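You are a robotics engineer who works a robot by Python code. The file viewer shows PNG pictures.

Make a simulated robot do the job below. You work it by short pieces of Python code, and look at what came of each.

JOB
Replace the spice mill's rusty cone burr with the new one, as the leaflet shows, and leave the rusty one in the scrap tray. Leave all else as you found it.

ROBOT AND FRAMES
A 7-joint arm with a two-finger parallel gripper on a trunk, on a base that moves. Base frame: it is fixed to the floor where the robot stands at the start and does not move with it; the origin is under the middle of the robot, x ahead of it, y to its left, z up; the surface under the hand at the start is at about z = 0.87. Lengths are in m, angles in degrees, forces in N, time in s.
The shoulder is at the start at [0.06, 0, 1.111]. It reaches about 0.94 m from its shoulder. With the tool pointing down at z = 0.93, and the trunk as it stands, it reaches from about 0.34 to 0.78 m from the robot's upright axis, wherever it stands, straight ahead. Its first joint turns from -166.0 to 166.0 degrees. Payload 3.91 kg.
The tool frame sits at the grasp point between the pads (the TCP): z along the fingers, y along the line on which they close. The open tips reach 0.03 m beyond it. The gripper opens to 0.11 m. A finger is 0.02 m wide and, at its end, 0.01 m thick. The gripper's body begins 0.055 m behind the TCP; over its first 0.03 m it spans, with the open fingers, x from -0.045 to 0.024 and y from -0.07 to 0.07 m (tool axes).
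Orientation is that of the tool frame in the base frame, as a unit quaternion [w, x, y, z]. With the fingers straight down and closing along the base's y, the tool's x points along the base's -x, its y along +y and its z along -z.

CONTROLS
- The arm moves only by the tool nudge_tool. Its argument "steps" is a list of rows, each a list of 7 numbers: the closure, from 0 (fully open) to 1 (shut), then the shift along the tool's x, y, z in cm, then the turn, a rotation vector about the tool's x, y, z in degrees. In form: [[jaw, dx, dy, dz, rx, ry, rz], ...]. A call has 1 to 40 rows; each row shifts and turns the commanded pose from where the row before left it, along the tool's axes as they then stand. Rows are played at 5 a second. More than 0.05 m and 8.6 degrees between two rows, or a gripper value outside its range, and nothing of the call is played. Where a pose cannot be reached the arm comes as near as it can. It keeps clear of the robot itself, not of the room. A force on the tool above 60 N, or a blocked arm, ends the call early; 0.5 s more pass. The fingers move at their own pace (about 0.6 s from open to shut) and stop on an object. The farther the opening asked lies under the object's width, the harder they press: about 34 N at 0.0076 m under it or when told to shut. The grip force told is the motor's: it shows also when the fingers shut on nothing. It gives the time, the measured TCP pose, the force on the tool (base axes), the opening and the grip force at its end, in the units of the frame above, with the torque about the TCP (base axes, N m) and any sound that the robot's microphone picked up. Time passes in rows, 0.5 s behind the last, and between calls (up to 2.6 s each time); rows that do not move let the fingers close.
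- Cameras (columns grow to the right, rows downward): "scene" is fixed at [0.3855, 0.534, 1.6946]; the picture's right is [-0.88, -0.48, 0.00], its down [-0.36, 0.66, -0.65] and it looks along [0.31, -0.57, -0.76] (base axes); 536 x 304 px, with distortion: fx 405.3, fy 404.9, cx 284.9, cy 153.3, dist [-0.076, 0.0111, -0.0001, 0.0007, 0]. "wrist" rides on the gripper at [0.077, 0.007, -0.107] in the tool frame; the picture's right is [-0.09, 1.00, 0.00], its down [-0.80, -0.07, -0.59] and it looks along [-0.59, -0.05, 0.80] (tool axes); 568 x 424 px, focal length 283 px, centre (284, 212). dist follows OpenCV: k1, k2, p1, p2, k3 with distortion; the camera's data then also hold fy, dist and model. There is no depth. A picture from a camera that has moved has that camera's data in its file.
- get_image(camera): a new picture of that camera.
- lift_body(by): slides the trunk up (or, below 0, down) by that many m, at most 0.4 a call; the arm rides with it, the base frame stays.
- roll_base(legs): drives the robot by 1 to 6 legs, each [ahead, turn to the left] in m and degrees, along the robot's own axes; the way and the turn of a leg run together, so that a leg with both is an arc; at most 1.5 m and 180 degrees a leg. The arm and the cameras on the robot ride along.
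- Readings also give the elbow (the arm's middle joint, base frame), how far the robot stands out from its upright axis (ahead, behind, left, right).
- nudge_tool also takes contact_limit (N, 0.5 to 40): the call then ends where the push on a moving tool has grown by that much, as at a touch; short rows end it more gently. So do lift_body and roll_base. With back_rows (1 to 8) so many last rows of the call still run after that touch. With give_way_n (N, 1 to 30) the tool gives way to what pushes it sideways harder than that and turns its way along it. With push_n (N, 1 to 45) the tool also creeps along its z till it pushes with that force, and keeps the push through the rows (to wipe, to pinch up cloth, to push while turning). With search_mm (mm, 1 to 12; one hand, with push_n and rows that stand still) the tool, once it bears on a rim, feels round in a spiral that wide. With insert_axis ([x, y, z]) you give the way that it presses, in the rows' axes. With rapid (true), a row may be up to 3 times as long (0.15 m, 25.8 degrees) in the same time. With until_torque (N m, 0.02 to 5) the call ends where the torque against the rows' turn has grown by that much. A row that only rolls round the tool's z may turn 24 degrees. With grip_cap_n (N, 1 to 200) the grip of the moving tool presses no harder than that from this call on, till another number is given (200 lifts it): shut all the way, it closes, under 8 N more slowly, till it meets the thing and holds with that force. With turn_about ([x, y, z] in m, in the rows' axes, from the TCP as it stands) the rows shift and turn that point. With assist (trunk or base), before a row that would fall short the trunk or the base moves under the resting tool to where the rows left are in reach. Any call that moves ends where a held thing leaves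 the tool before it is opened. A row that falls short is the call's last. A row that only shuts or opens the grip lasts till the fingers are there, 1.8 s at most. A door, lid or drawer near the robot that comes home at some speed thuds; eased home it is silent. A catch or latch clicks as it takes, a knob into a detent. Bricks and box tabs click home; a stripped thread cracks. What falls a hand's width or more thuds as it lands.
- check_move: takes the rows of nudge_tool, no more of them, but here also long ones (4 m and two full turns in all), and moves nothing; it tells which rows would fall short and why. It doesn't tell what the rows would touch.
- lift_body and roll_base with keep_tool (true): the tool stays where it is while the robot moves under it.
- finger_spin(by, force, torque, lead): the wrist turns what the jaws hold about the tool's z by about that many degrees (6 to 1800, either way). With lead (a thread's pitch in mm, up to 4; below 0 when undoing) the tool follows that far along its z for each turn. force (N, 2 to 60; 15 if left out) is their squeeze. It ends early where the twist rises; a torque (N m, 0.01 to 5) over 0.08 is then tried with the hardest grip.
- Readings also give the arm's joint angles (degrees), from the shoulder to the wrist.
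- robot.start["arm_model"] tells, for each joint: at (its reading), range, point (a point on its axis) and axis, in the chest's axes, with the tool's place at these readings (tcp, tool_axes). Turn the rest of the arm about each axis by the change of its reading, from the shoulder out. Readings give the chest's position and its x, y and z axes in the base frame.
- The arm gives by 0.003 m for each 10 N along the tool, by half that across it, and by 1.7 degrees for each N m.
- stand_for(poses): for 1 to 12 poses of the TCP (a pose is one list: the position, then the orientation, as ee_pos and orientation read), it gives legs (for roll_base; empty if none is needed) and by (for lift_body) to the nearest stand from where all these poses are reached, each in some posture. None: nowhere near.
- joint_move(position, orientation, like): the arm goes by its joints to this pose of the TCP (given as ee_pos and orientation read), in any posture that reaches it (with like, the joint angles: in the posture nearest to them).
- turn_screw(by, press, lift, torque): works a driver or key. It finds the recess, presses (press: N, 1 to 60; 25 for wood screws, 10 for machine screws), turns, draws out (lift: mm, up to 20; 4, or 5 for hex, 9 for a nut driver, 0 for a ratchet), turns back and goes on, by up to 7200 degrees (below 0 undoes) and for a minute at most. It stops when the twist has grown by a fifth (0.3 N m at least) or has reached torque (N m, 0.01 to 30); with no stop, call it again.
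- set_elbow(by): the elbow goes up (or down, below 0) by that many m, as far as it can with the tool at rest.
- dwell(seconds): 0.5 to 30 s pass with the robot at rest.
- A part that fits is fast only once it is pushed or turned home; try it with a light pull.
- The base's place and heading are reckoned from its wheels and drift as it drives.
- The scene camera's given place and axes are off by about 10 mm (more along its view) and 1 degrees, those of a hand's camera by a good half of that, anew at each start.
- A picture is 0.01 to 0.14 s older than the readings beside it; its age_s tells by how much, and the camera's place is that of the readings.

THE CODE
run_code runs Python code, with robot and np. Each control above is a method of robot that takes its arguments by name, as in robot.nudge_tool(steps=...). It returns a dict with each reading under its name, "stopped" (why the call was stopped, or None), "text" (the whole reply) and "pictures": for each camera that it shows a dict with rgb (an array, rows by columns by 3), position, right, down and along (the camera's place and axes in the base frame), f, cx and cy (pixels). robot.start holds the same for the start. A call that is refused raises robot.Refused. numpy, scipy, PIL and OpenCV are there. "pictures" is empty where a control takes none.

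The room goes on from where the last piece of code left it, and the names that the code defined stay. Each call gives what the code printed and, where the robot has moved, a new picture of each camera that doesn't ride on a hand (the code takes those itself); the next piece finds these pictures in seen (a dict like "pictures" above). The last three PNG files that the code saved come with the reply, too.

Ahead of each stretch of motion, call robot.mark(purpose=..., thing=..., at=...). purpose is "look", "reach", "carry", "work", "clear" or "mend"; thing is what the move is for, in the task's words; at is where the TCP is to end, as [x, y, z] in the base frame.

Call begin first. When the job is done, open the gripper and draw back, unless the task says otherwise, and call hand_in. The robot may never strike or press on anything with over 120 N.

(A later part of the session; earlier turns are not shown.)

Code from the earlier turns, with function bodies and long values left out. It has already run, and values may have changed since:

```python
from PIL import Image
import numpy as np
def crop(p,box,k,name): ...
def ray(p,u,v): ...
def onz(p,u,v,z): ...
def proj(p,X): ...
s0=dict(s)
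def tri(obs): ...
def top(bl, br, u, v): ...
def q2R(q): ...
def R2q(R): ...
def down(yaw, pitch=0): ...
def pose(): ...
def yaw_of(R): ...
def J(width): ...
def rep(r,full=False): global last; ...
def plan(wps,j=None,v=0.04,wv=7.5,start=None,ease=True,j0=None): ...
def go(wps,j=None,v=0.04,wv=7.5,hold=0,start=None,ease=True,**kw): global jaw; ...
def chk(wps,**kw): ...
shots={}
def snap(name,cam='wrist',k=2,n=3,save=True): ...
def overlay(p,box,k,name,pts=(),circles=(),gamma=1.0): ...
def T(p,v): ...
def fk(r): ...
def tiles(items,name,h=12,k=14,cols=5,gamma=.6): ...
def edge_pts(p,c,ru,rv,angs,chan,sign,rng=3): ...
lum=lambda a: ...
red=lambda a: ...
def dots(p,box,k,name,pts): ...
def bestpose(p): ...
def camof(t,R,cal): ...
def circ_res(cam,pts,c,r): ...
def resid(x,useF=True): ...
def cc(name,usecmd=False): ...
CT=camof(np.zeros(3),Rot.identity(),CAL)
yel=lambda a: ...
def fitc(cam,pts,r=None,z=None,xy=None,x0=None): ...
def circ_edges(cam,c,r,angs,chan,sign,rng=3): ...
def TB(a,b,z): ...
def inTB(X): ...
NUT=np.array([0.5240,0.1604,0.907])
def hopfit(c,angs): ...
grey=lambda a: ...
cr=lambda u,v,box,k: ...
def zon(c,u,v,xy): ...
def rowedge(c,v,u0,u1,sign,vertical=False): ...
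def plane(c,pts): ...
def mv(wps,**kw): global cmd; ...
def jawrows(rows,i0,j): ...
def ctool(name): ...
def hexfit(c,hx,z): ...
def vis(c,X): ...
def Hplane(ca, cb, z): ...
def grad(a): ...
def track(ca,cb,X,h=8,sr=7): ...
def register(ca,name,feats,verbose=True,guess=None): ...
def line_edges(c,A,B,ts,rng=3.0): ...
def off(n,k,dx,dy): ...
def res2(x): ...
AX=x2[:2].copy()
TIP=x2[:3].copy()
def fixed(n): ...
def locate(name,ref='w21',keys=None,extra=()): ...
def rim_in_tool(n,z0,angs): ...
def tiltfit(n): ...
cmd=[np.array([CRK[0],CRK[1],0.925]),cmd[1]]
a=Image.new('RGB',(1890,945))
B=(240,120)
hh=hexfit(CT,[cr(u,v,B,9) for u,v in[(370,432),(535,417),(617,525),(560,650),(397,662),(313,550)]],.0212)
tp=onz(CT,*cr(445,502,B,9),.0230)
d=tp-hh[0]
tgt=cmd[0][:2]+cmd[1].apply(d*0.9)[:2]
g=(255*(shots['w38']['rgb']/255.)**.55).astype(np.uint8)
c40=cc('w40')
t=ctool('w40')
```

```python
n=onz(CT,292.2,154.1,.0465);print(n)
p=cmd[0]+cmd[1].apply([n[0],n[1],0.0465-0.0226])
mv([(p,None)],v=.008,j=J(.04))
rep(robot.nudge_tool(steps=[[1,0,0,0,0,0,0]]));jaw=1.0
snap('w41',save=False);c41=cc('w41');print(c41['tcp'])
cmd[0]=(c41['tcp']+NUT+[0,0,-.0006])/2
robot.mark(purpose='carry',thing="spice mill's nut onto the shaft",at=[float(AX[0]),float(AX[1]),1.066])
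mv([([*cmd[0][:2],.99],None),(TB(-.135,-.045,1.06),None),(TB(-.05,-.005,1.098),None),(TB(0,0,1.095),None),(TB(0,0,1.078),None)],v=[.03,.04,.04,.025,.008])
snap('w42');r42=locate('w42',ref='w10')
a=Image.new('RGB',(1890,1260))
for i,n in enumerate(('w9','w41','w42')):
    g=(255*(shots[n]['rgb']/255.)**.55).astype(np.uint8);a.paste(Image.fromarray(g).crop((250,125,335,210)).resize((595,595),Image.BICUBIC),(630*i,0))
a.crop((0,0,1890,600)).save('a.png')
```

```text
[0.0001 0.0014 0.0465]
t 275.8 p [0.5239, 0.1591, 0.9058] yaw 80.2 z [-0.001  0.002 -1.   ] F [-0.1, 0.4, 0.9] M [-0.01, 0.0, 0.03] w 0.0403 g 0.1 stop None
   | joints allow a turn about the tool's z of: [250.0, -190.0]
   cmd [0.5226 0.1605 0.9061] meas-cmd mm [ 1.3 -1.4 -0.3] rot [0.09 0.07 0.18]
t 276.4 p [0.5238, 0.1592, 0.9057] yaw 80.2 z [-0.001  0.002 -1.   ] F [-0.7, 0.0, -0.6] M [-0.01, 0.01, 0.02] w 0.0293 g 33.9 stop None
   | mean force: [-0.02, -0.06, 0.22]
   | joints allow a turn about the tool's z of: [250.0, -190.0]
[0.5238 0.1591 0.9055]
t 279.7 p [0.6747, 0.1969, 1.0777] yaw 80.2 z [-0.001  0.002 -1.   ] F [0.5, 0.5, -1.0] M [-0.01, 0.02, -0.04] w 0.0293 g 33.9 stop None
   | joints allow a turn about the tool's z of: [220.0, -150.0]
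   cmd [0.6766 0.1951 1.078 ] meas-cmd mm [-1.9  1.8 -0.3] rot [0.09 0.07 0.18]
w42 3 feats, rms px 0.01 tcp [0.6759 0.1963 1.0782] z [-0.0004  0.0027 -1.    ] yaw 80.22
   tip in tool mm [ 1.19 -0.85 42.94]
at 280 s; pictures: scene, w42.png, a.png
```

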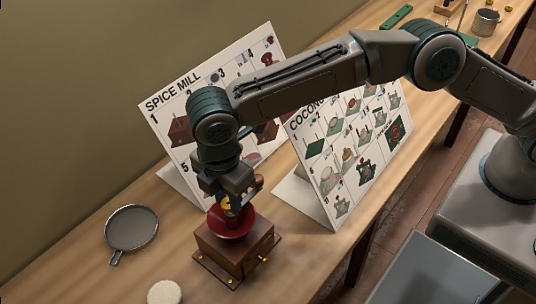

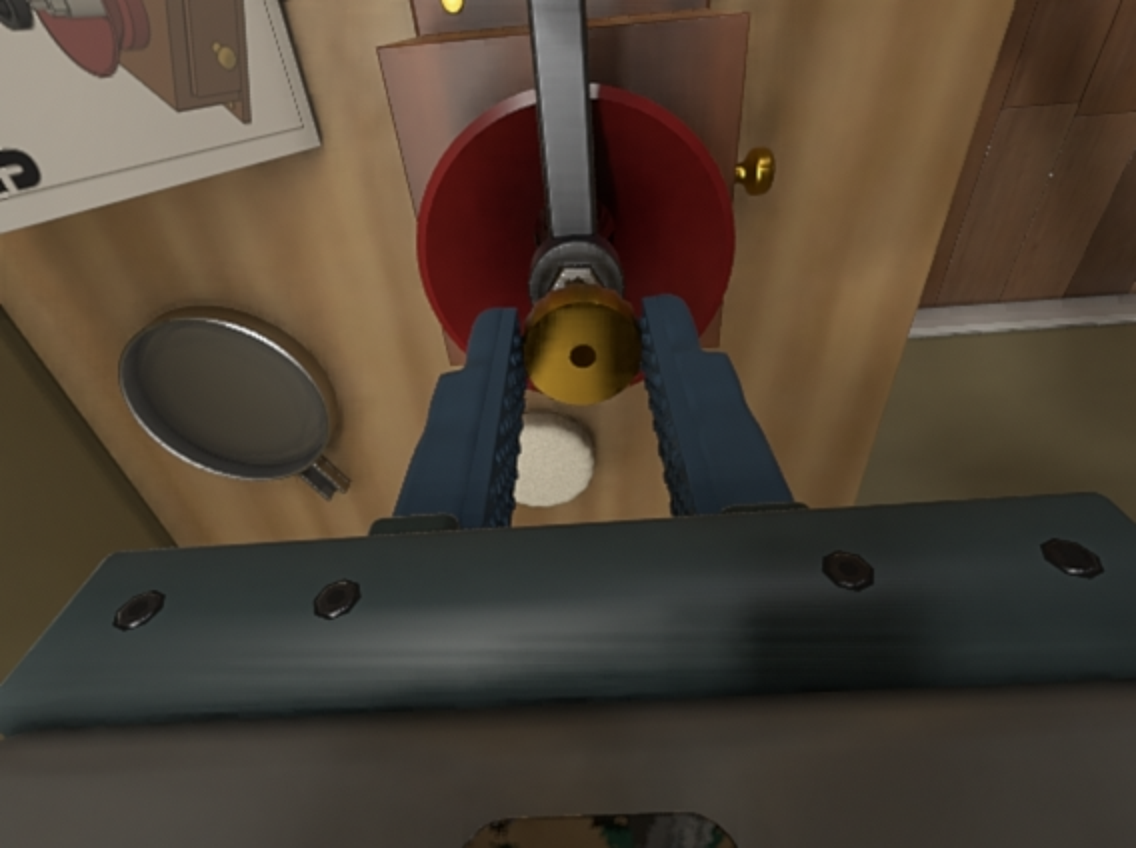

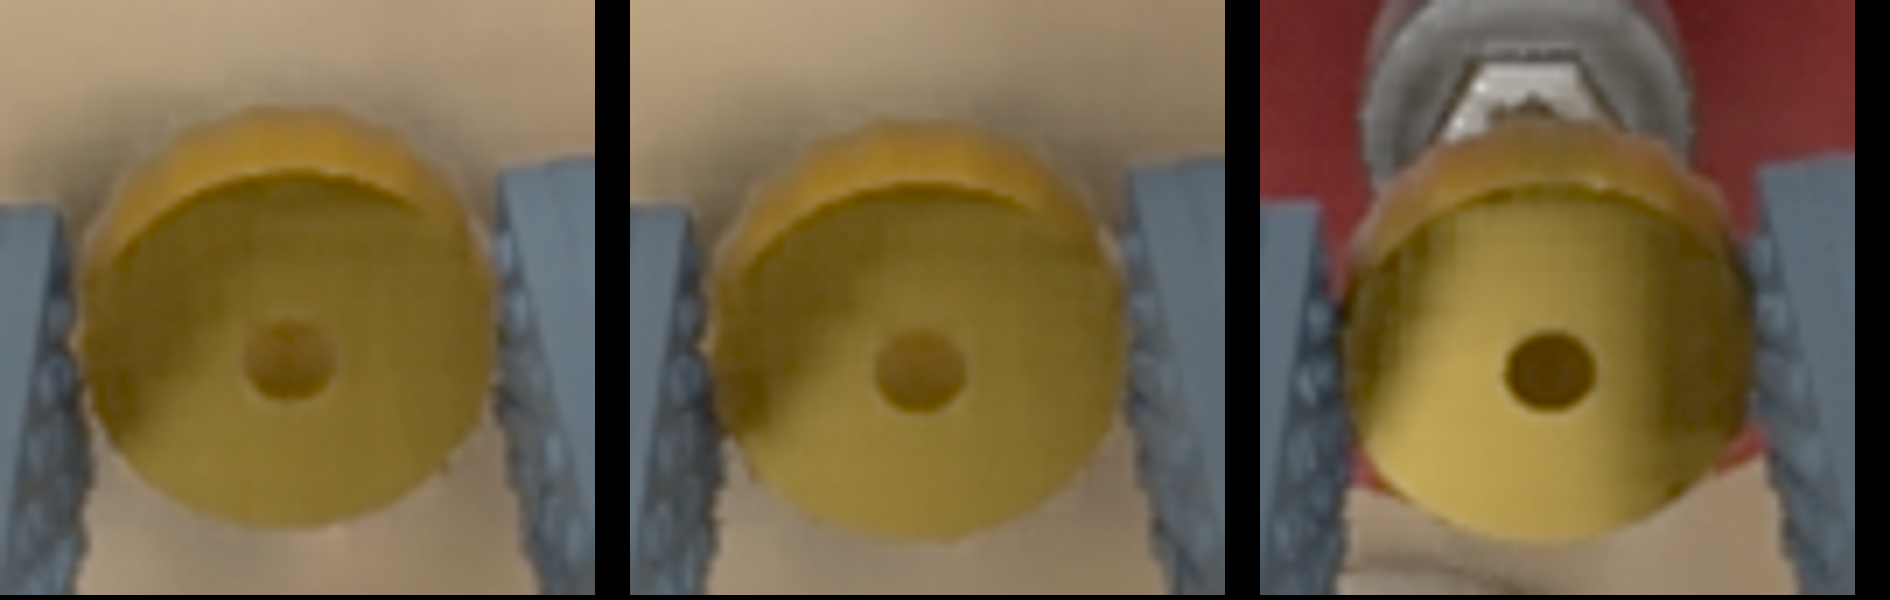

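```python
NH=onz(CT,290.9,177.6,.0220);print('nut hole',NH)
cmd[0]=r42['tcp'].copy()
d=r42['R'].inv().apply(TIP-r42['tcp'])-NH;d[2]=0
tgt=cmd[0][:2]+cmd[1].apply(d*0.9)[:2]
mv([([*tgt,1.0745],None)],v=.0015,ease=False,contact_limit=3)
snap('w43',save=False);r43=locate('w43',ref='w10');r43b=locate('w43',ref='w19')
g=(255*(shots['w43']['rgb']/255.)**.55).astype(np.uint8);crop(g,(250,110,335,210),9,'a.png')
```

```text
nut hole [-0.0006  0.      0.022 ]
t 280.6 p [0.6767, 0.195, 1.0753] yaw 80.2 z [-0.001  0.002 -1.   ] F [0.4, -0.7, -0.2] M [0.01, 0.0, -0.03] w 0.0293 g 33.7 stop None
   | joints allow a turn about the tool's z of: [220.0, -150.0]
   cmd [0.6764 0.1946 1.0745] meas-cmd mm [0.3 0.4 0.8] rot [0.09 0.07 0.18]
w43 3 feats, rms px 0.03 tcp [0.6777 0.1953 1.075 ] z [-0.0025  0.0039 -1.    ] yaw 80.15
   tip in tool mm [ 0.5   0.98 39.75]
w43 3 feats, rms px 0.03 tcp [0.6776 0.1952 1.0749] z [-0.0018  0.004  -1.    ] yaw 80.17
   tip in tool mm [ 0.41  0.87 39.64]
at 281 s; pictures: scene, a.png
```

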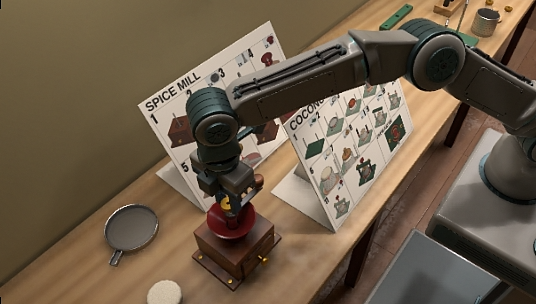

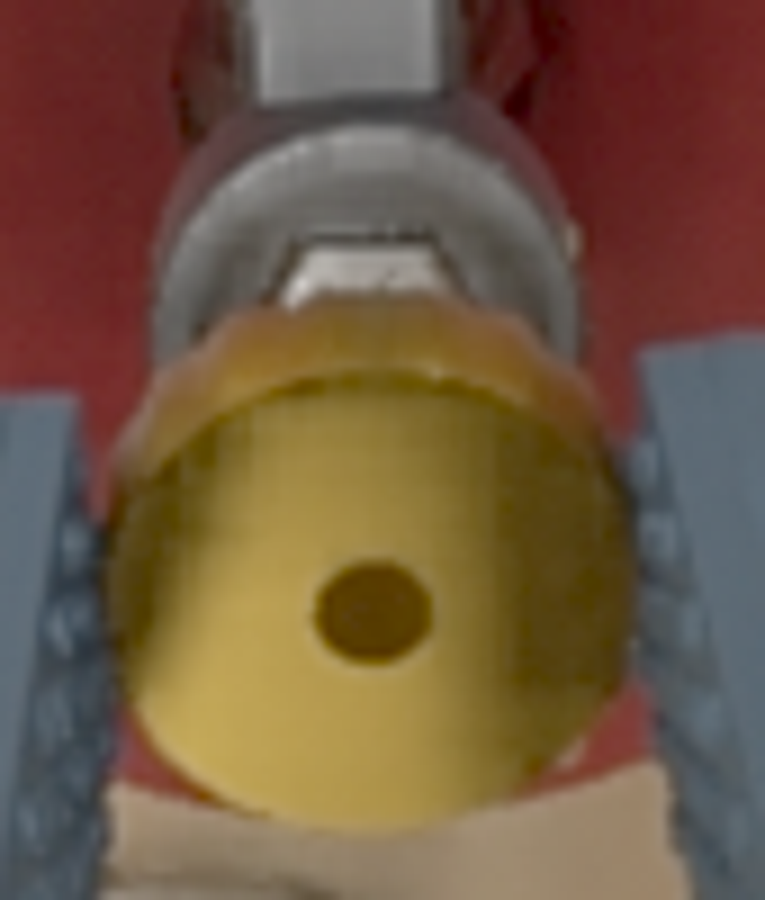

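```python
d=np.array([0.00105,0.0009,0])
tgt=cmd[0][:2]+cmd[1].apply(d*0.85)[:2]
r=mv([([*tgt,1.0738],None),([*tgt,1.061],None)],v=[.0008,.0012],ease=False,contact_limit=4)
snap('w44',save=False);r44=locate('w44',ref='w19')
g=(255*(shots['w44']['rgb']/255.)**.55).astype(np.uint8);crop(g,(250,110,335,210),9,'a.png')
```

```text
t 283.7 p [0.6765, 0.1936, 1.0662] yaw 80.2 z [-0.001  0.002 -1.   ] F [-0.2, -1.1, 0.1] M [0.04, -0.01, -0.03] w 0.0293 g 34.4 stop stopped in row 13: the force on the tool changed by as much as was asked; the commanded pose now lies on the row's line, as far along as the tool got
   | joints allow a turn about the tool's z of: [220.0, -150.0]
   | stopped in row 13: the force on the tool changed by as much as was asked; the commanded pose now lies on the row's line, as far along as the tool got
   cmd [0.6755 0.1939 1.0662] meas-cmd mm [ 1.  -0.3  0. ] rot [0.09 0.07 0.18]
w44 3 feats, rms px 0.02 tcp [0.6761 0.1938 1.0652] z [ 0.001  0.002 -1.   ] yaw 80.32
   tip in tool mm [-1.35 -0.17 29.89]
at 284 s; pictures: scene, a.png
```

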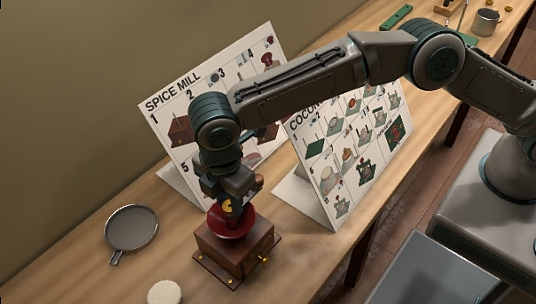

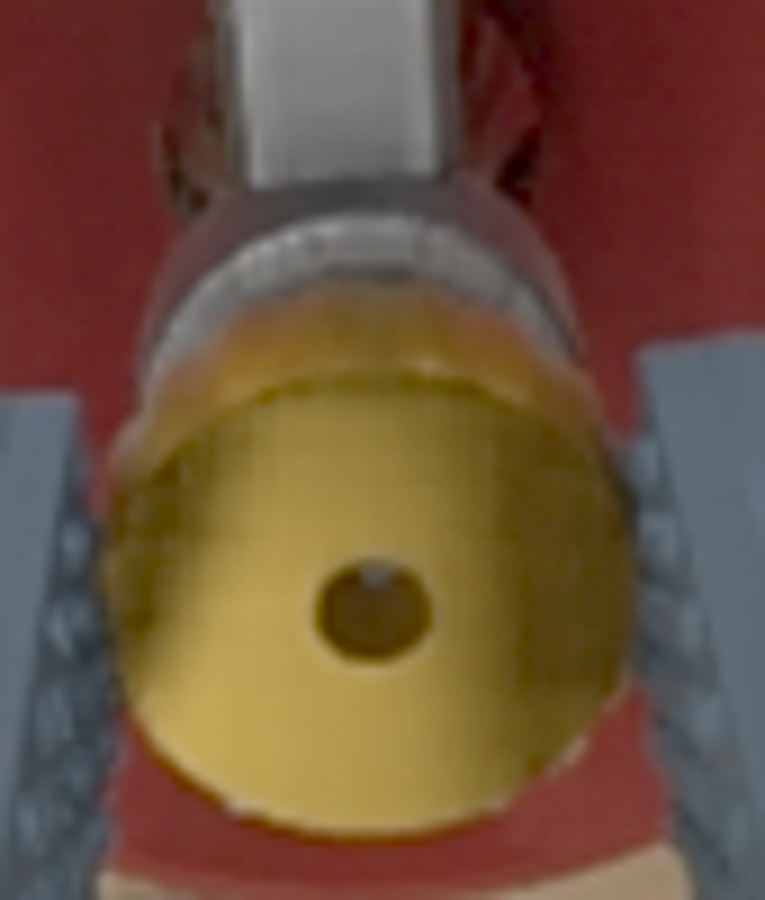

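```python
robot.mark(purpose='work',thing="spice mill's nut (screw on)",at=[float(AX[0]),float(AX[1]),1.06])
mv([(cmd[0]+cmd[1].apply([-0.0007,-0.0001,0.0006]),None)],ease=False)
r=rep(robot.finger_spin(by=400,force=15,lead=1.0),True)
snap('w45',save=False);c45=cc('w45');print(c45['tcp'],yaw_of(c45['R']))
overlay(c45,(200,80,380,240),6,'b.png',circles=[(np.r_[AX,1.042],.0148),(np.r_[AX,1.002],.0502)],gamma=.6)
```

```text
t 283.9 p [0.6765, 0.1936, 1.0662] yaw 80.2 z [-0.001  0.002 -1.   ] F [0.3, -2.7, 1.4] M [-0.03, -0.04, 0.01] w 0.0293 g 33.7 stop None
   | joints allow a turn about the tool's z of: [220.0, -150.0]
   cmd [0.6758 0.1945 1.0656] meas-cmd mm [ 0.7 -0.9  0.6] rot [0.09 0.07 0.18]
t: 310.6
ee_pos: [0.6761, 0.1948, 1.0634]
orientation: [0.005, -0.337, 0.941, 0.001]
contact_force: [0.3, 0.6, 0.0]
mean force: [-0.35, -0.24, 0.02]
moment: [0.0, 0.0, 0.0]
gripper_width: 0.0456
gripper_force: 0.0
joint angles: [-45.3, 51.0, 11.2, 54.4, -9.1, 74.8, 5.5]
elbow: [0.4222, -0.0461, 1.3193]
trunk travel left (down, up): [-0.556, 0.054]
robot x, y, heading: [0.1119, -0.2284, -10.0]
stands out: [0.544, 0.259, 0.569, 0.258]
chest position: [0.109, -0.2297, 1.111]
chest axes: [[0.9854, -0.1703, -0.0001], [0.1703, 0.9854, -0.0003], [0.0001, 0.0003, 1.0]]
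fingers rolled: 400.0
strokes: 4
[0.6765 0.1951 1.0637] 39.41740544838457
at 311 s; pictures: scene, b.png
```

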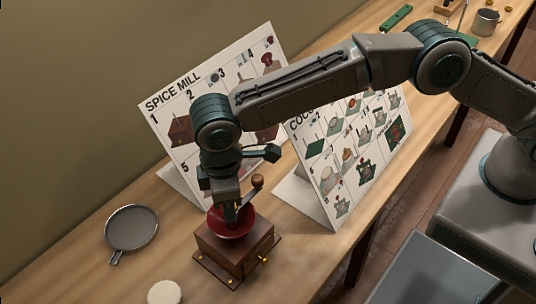

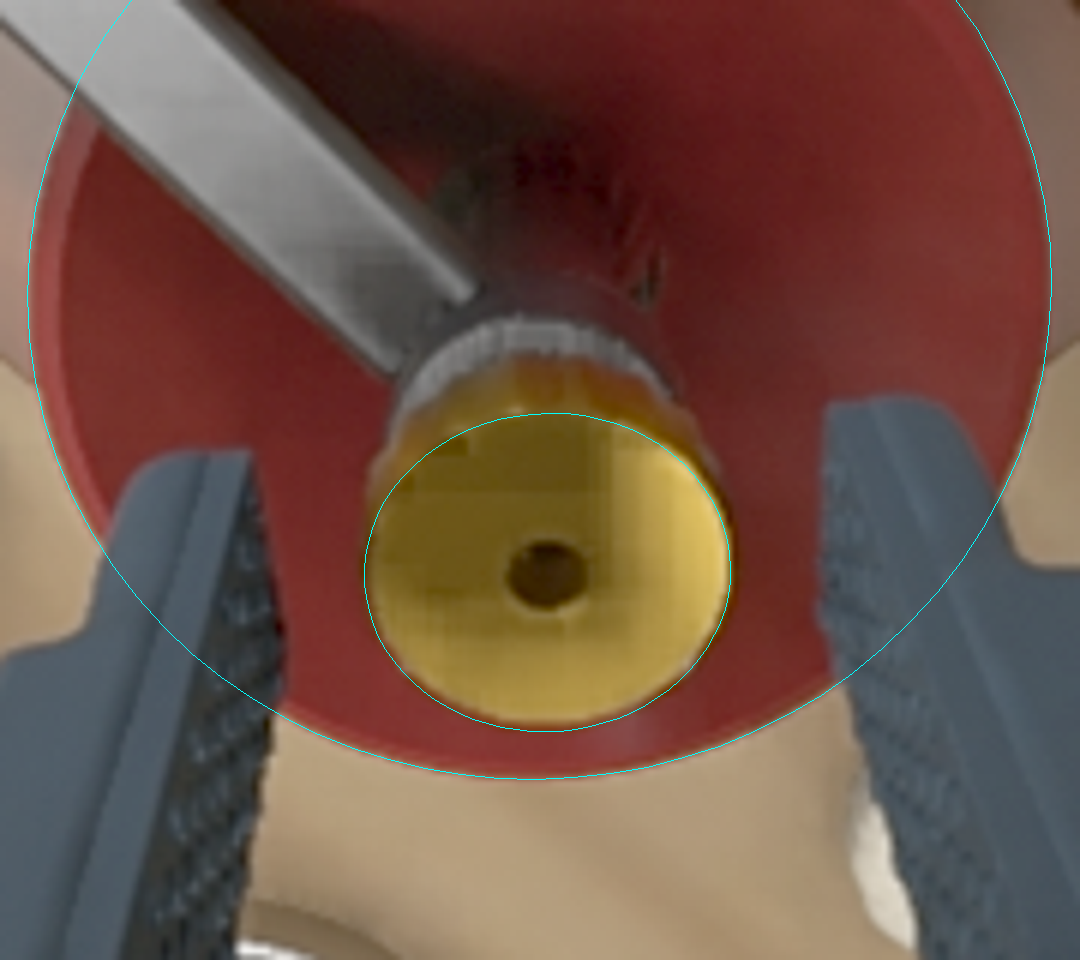

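```python
r=rep(robot.finger_spin(by=1080,force=15,lead=1.0),True)
snap('w46',save=False);c46=cc('w46');print(c46['tcp'],yaw_of(c46['R']))
overlay(c46,(200,80,380,240),6,'b.png',circles=[(np.r_[AX,1.039],.0148),(np.r_[AX,1.002],.0502)],gamma=.6)
```

```text
t: 371.0
ee_pos: [0.676, 0.1939, 1.0597]
orientation: [0.004, 0.873, 0.488, -0.003]
contact_force: [-0.5, 0.0, 0.8]
mean force: [-0.37, -0.09, -0.11]
moment: [0.0, -0.01, -0.03]
gripper_width: 0.0457
gripper_force: 0.0
joint angles: [-59.1, 52.7, -20.0, 53.3, 16.0, 76.7, 154.5]
elbow: [0.3877, -0.0023, 1.3137]
trunk travel left (down, up): [-0.556, 0.054]
robot x, y, heading: [0.1119, -0.2284, -10.0]
stands out: [0.547, 0.259, 0.611, 0.258]
chest position: [0.109, -0.2297, 1.111]
chest axes: [[0.9854, -0.1705, -0.0001], [0.1705, 0.9854, -0.0003], [0.0001, 0.0003, 1.0]]
fingers rolled: 1060.0
strokes: 7
[0.6767 0.1944 1.0594] -121.63784623525392
at 371 s; pictures: scene, b.png
```

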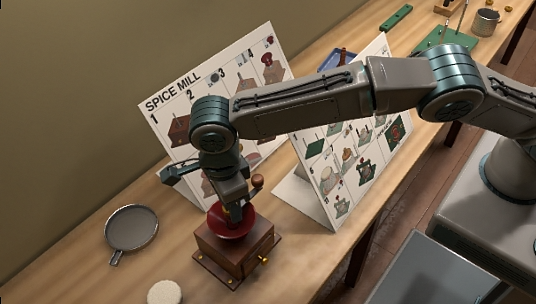

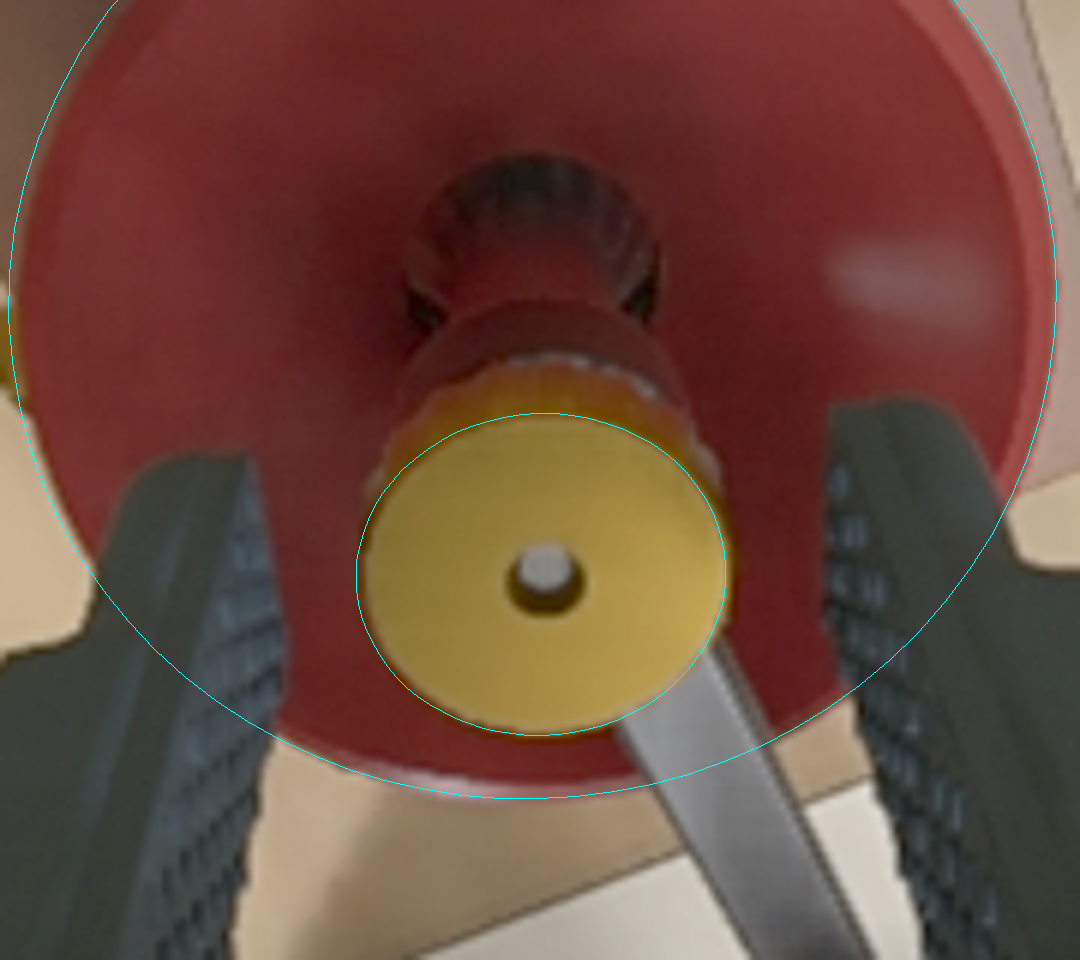

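```python
r=rep(robot.finger_spin(by=600,force=15,torque=0.3,lead=1.0),True)
snap('w47',save=False);c47=cc('w47');print(c47['tcp'],yaw_of(c47['R']))
overlay(c47,(200,80,380,240),6,'b.png',circles=[(np.r_[AX,1.038],.0148),(np.r_[AX,1.002],.0502)],gamma=.6)
a=Image.new('RGB',(1500,500))
for i,n in enumerate(('w5','w46','w47')):
    g=(255*(shots[n]['rgb']/255.)**.6).astype(np.uint8);a.paste(Image.fromarray(g).crop((278,163,303,188)).resize((500,500),Image.BICUBIC),(500*i,0))
a.save('a.png')
```

```text
t: 422.8
ee_pos: [0.6766, 0.1956, 1.0591]
orientation: [-0.002, 0.015, 1.0, -0.006]
contact_force: [0.0, 0.1, -0.6]
mean force: [0.33, -0.17, -0.27]
moment: [-0.02, -0.03, -0.02]
gripper_width: 0.0465
gripper_force: 0.0
joint angles: [-49.1, 51.8, 2.9, 52.9, -2.7, 76.0, 43.6]
elbow: [0.4139, -0.03, 1.3173]
trunk travel left (down, up): [-0.556, 0.054]
robot x, y, heading: [0.1119, -0.2284, -10.0]
stands out: [0.542, 0.259, 0.574, 0.258]
chest position: [0.1089, -0.2297, 1.111]
chest axes: [[0.9854, -0.1702, -0.0001], [0.1702, 0.9854, -0.0003], [0.0001, 0.0003, 1.0]]
fingers rolled: 600.0
strokes: 5
[0.6761 0.1952 1.06  ] -1.7440077281416466
at 423 s; pictures: scene, b.png, a.png
```

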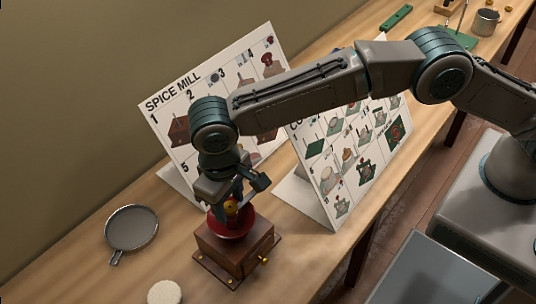

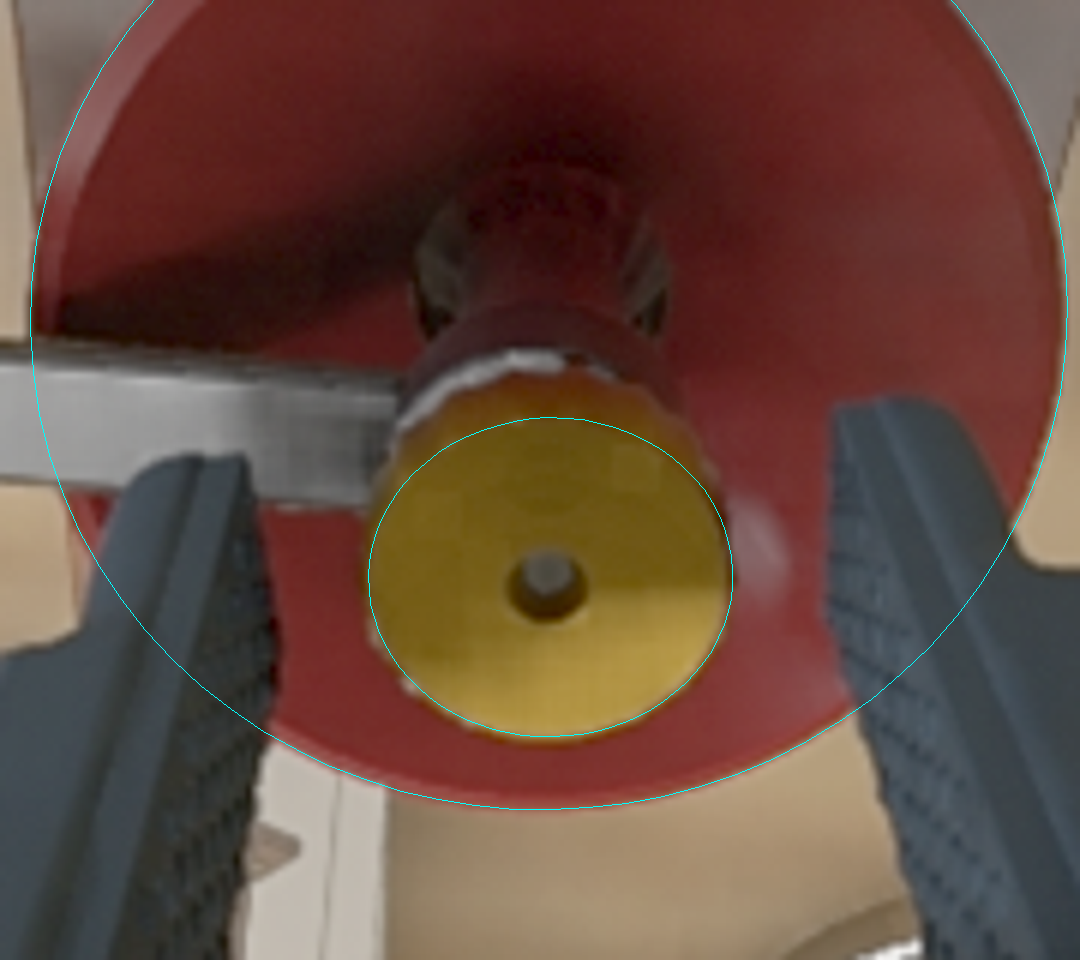

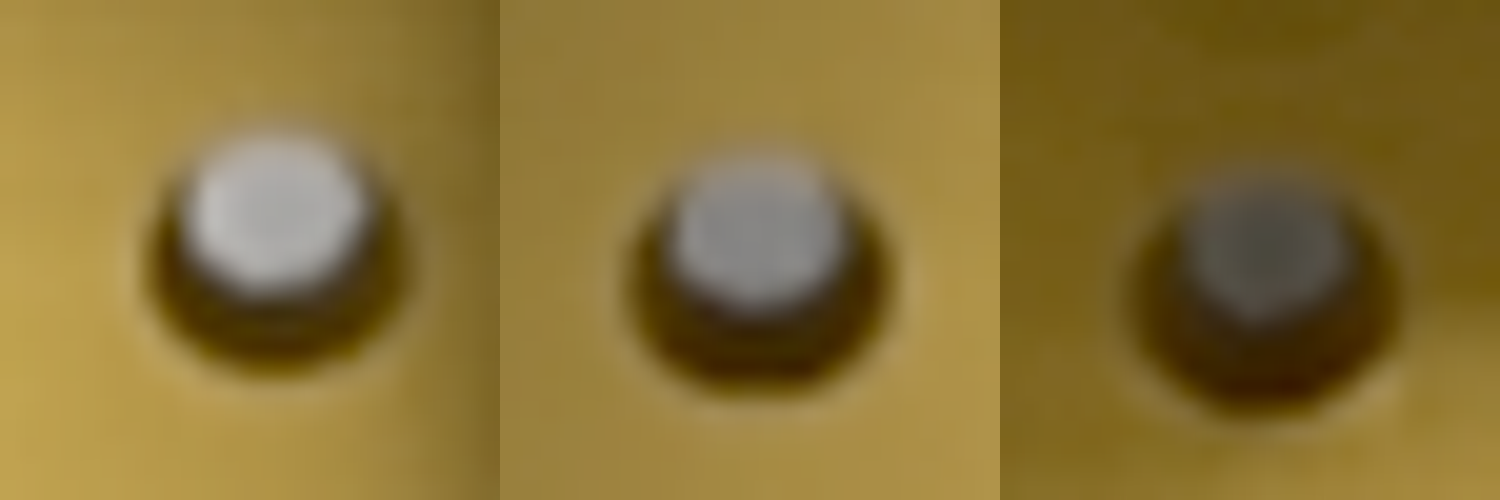

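```python
robot.mark(purpose='work',thing="spice mill's nut (tighten)",at=[0.6766,0.1951,1.0595])
r=rep(robot.nudge_tool(steps=[[1,0,0,0,0,0,0]],grip_cap_n=200));jaw=1.0
snap('w48',save=False)
r=rep(robot.nudge_tool(steps=[[1,0,0,0,0,0,2.0]]*25,until_torque=0.3),True)
snap('w49',save=False)
a=Image.new('RGB',(1600,800))
for i,n in enumerate(('w48','w49')):
    g=(255*(shots[n]['rgb']/255.)**.6).astype(np.uint8);a.paste(Image.fromarray(g).crop((240,120,340,220)).resize((800,800),Image.BICUBIC),(800*i,0))
a.save('a.png')
```

```text
t 423.8 p [0.6768, 0.1956, 1.059] yaw -1.8 z [-0.004 -0.012 -1.   ] F [-1.9, -0.9, 0.4] M [0.05, 0.0, -0.02] w 0.0298 g 33.8 stop None
   | mean force: [-0.49, -0.33, -0.06]
   | joints allow a turn about the tool's z of: [140.0, -230.0]
t: 425.6
ee_pos: [0.677, 0.1955, 1.0591]
orientation: [-0.003, 0.1, 0.995, -0.006]
contact_force: [-0.1, -1.0, 0.0]
moment: [0.02, -0.04, -0.18]
gripper_width: 0.0291
gripper_force: 32.4
joint angles: [-49.9, 51.9, 1.0, 52.7, -1.2, 76.1, 52.6]
elbow: [0.4144, -0.0321, 1.3175]
joints allow a turn about the tool's z of: [130.0, -240.0]
trunk travel left (down, up): [-0.556, 0.054]
robot x, y, heading: [0.1119, -0.2284, -10.0]
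stands out: [0.542, 0.259, 0.572, 0.258]
chest position: [0.1089, -0.2299, 1.111]
chest axes: [[0.9854, -0.1705, -0.0001], [0.1705, 0.9854, -0.0001], [0.0001, 0.0001, 1.0]]
stopped in row 7: the torque grew by the amount asked; the commanded pose is now the measured one
at 426 s; pictures: scene, a.png
```

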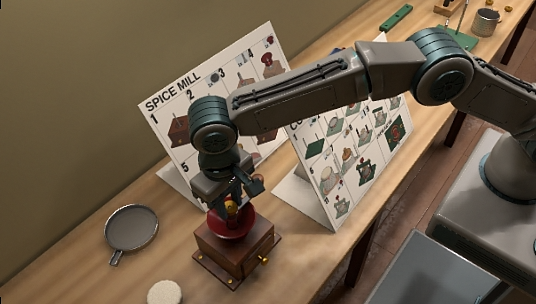

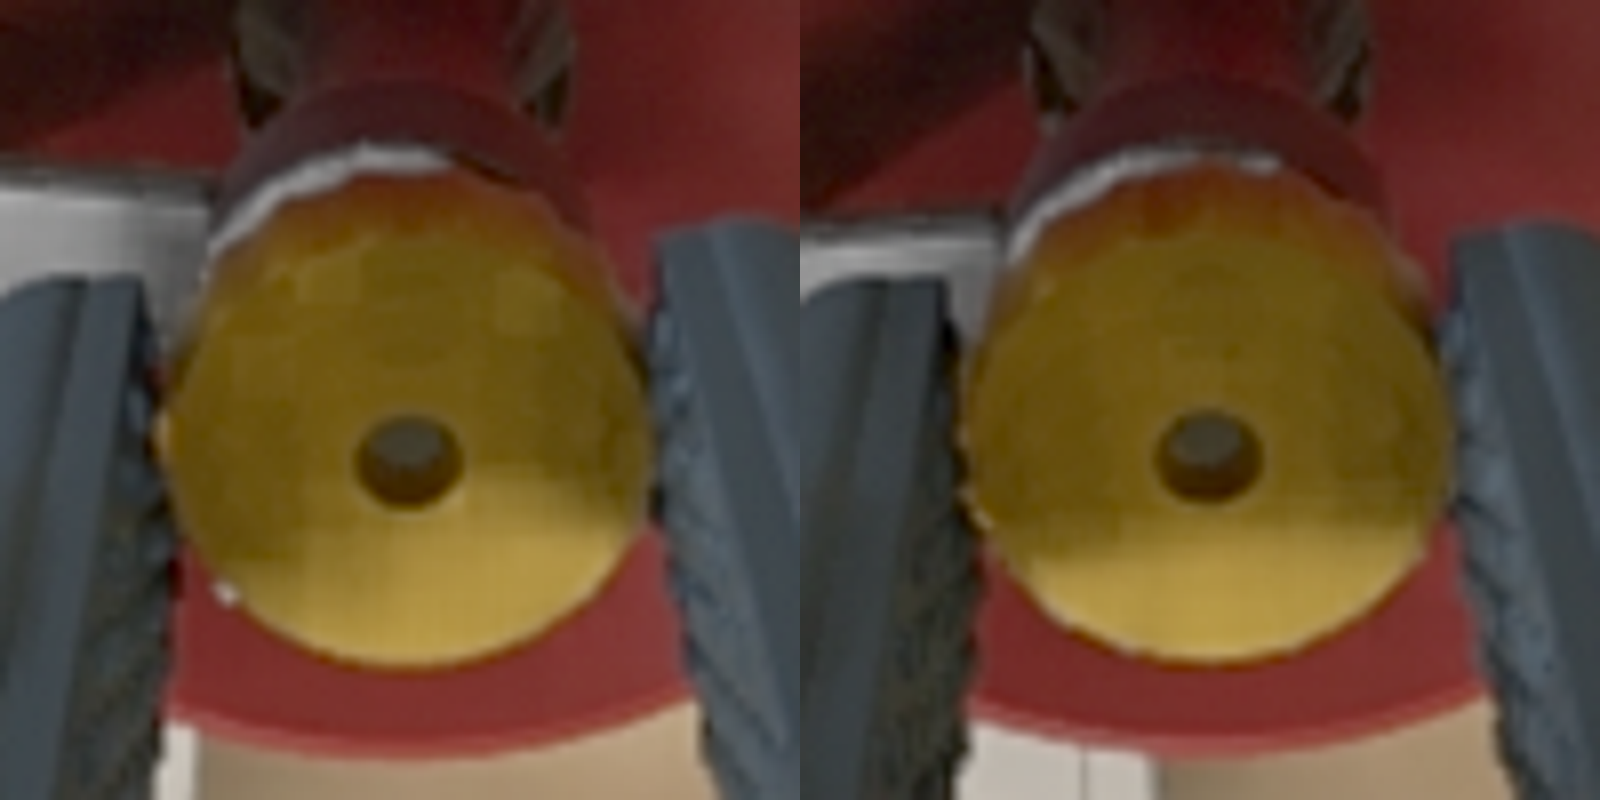

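```python
robot.mark(purpose='clear',thing="spice mill",at=[0.57,0.21,1.2])
rep(robot.nudge_tool(steps=[[J(.05),0,0,0,0,0,0]]));jaw=J(.05)
cmd=list(pose())
wps=[([cmd[0][0],cmd[0][1],1.11],None),([0.655,0.198,1.165],down(-8)),([0.57,0.21,1.2],down(0))]
rows=jawrows(plan(wps,v=[.02,.035,.035],start=tuple(cmd)),4,0)
rep(robot.nudge_tool(steps=rows));jaw=0.0
snap('w50')
sc=snap('s50','scene',k=3,n=6)
d=np.abs(sc['rgb'].astype(float)-s0['rgb']).max(2)
a=Image.new('RGB',(1600,1000))
a.paste(Image.fromarray(s0['rgb']).crop((180,165,290,300)).resize((550,675),Image.BICUBIC),(0,0));a.paste(Image.fromarray(sc['rgb']).crop((180,165,290,300)).resize((550,675),Image.BICUBIC),(550,0))
a.paste(Image.fromarray(sc['rgb']).crop((310,25,380,90)).resize((490,455),Image.BICUBIC),(1105,0))
a.paste(Image.fromarray(np.clip(d*4,0,255).astype(np.uint8)).convert('RGB'),(0,690));a.save('a.png')
```

```text
t 426.4 p [0.6765, 0.1959, 1.0587] yaw -11.2 z [-0.005 -0.014 -1.   ] F [-0.1, -0.2, -0.3] M [-0.01, 0.01, 0.0] w 0.0504 g 0.1 stop None
   | mean force: [0.73, -0.07, 0.19]
   | joints allow a turn about the tool's z of: [130.0, -240.0]
t 428.7 p [0.5705, 0.2083, 1.2008] yaw 0.1 z [ 0.002  0.    -1.   ] F [-0.2, 0.2, -0.7] M [-0.04, -0.01, -0.02] w 0.1099 g 0.1 stop None
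   | joints allow a turn about the tool's z of: [130.0, -240.0]
at 429 s; pictures: scene, w50.png, s50.png, a.png
```

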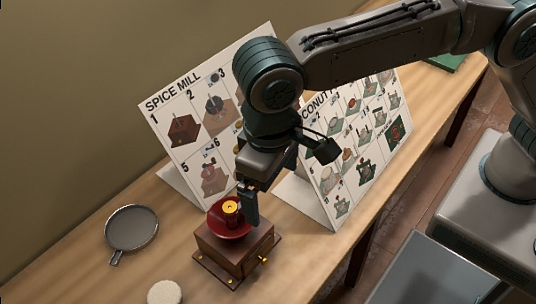

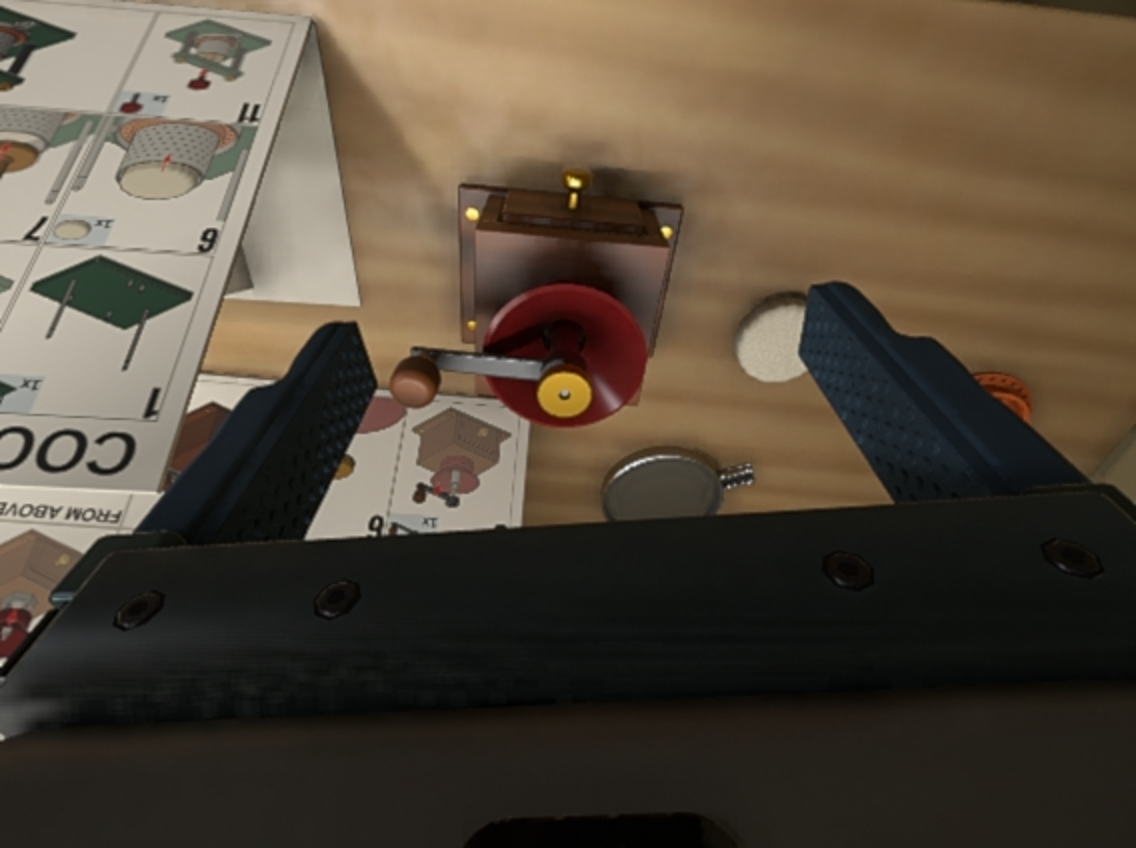

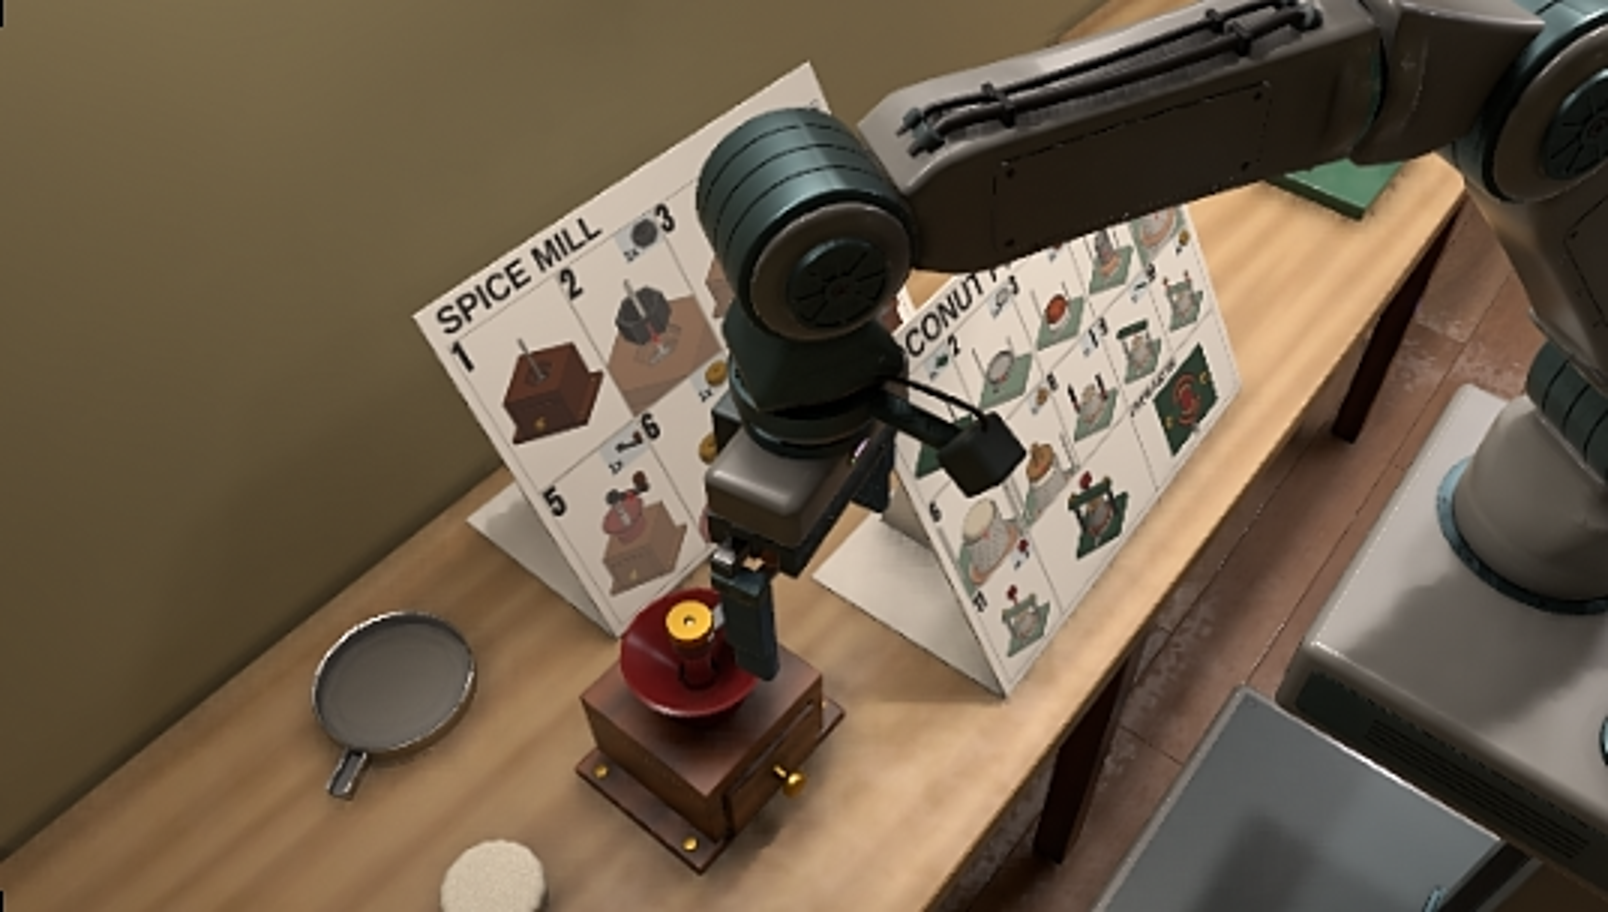

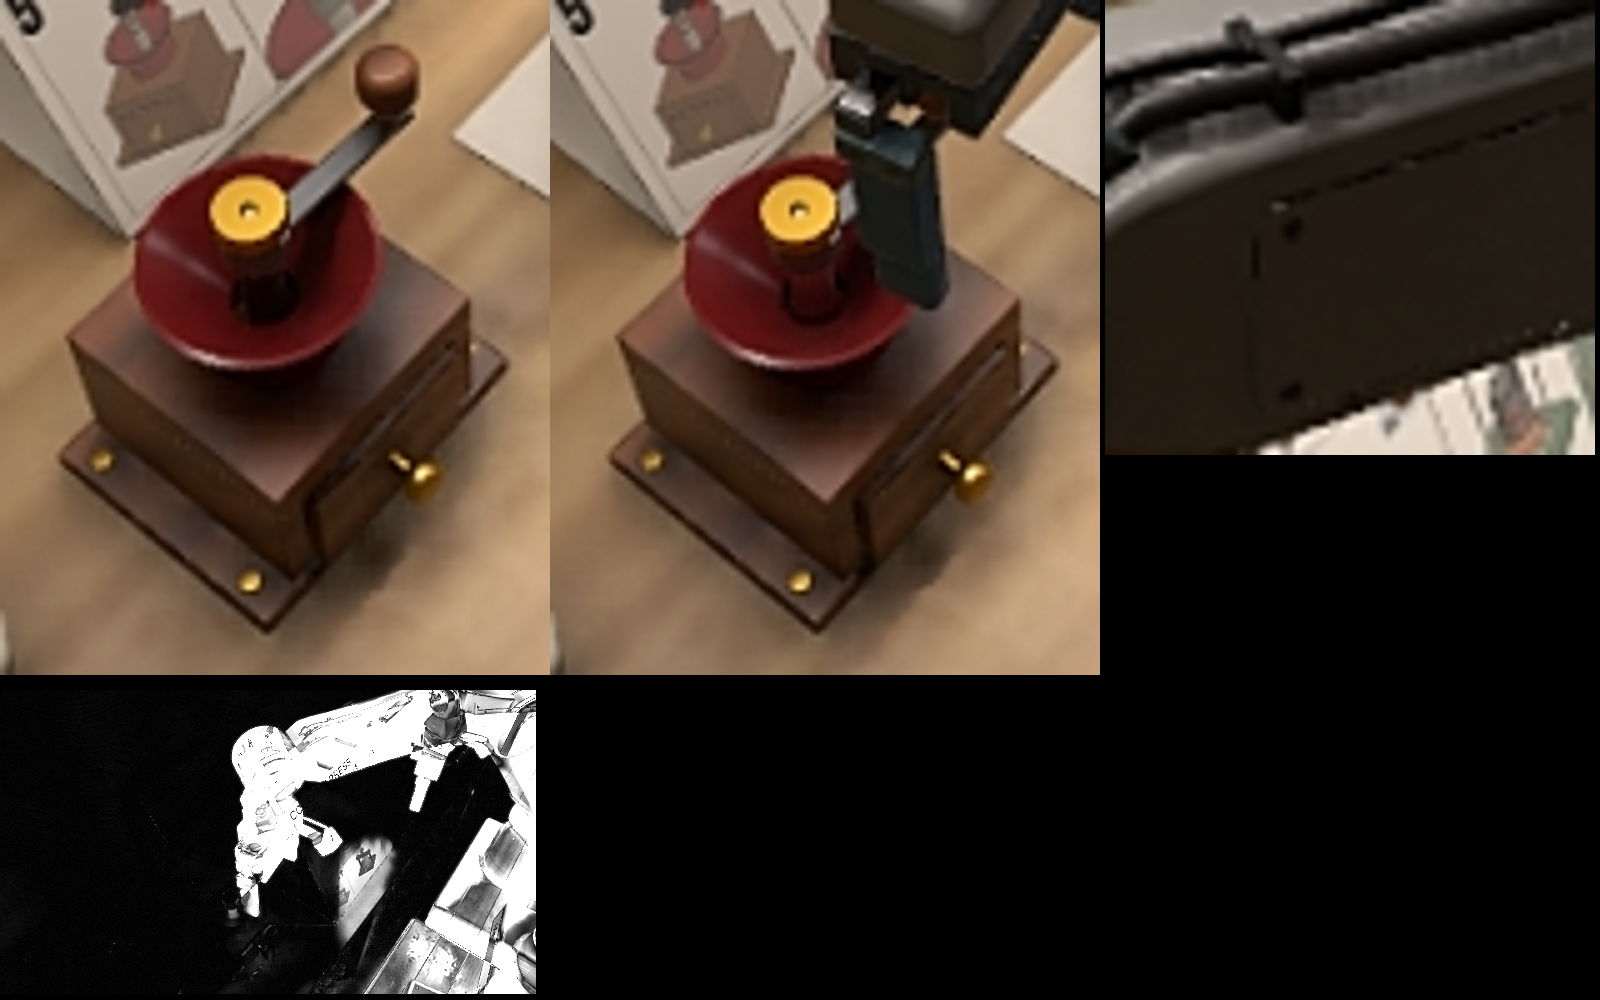

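Request:
hand_in()

```text
Handed in.
```

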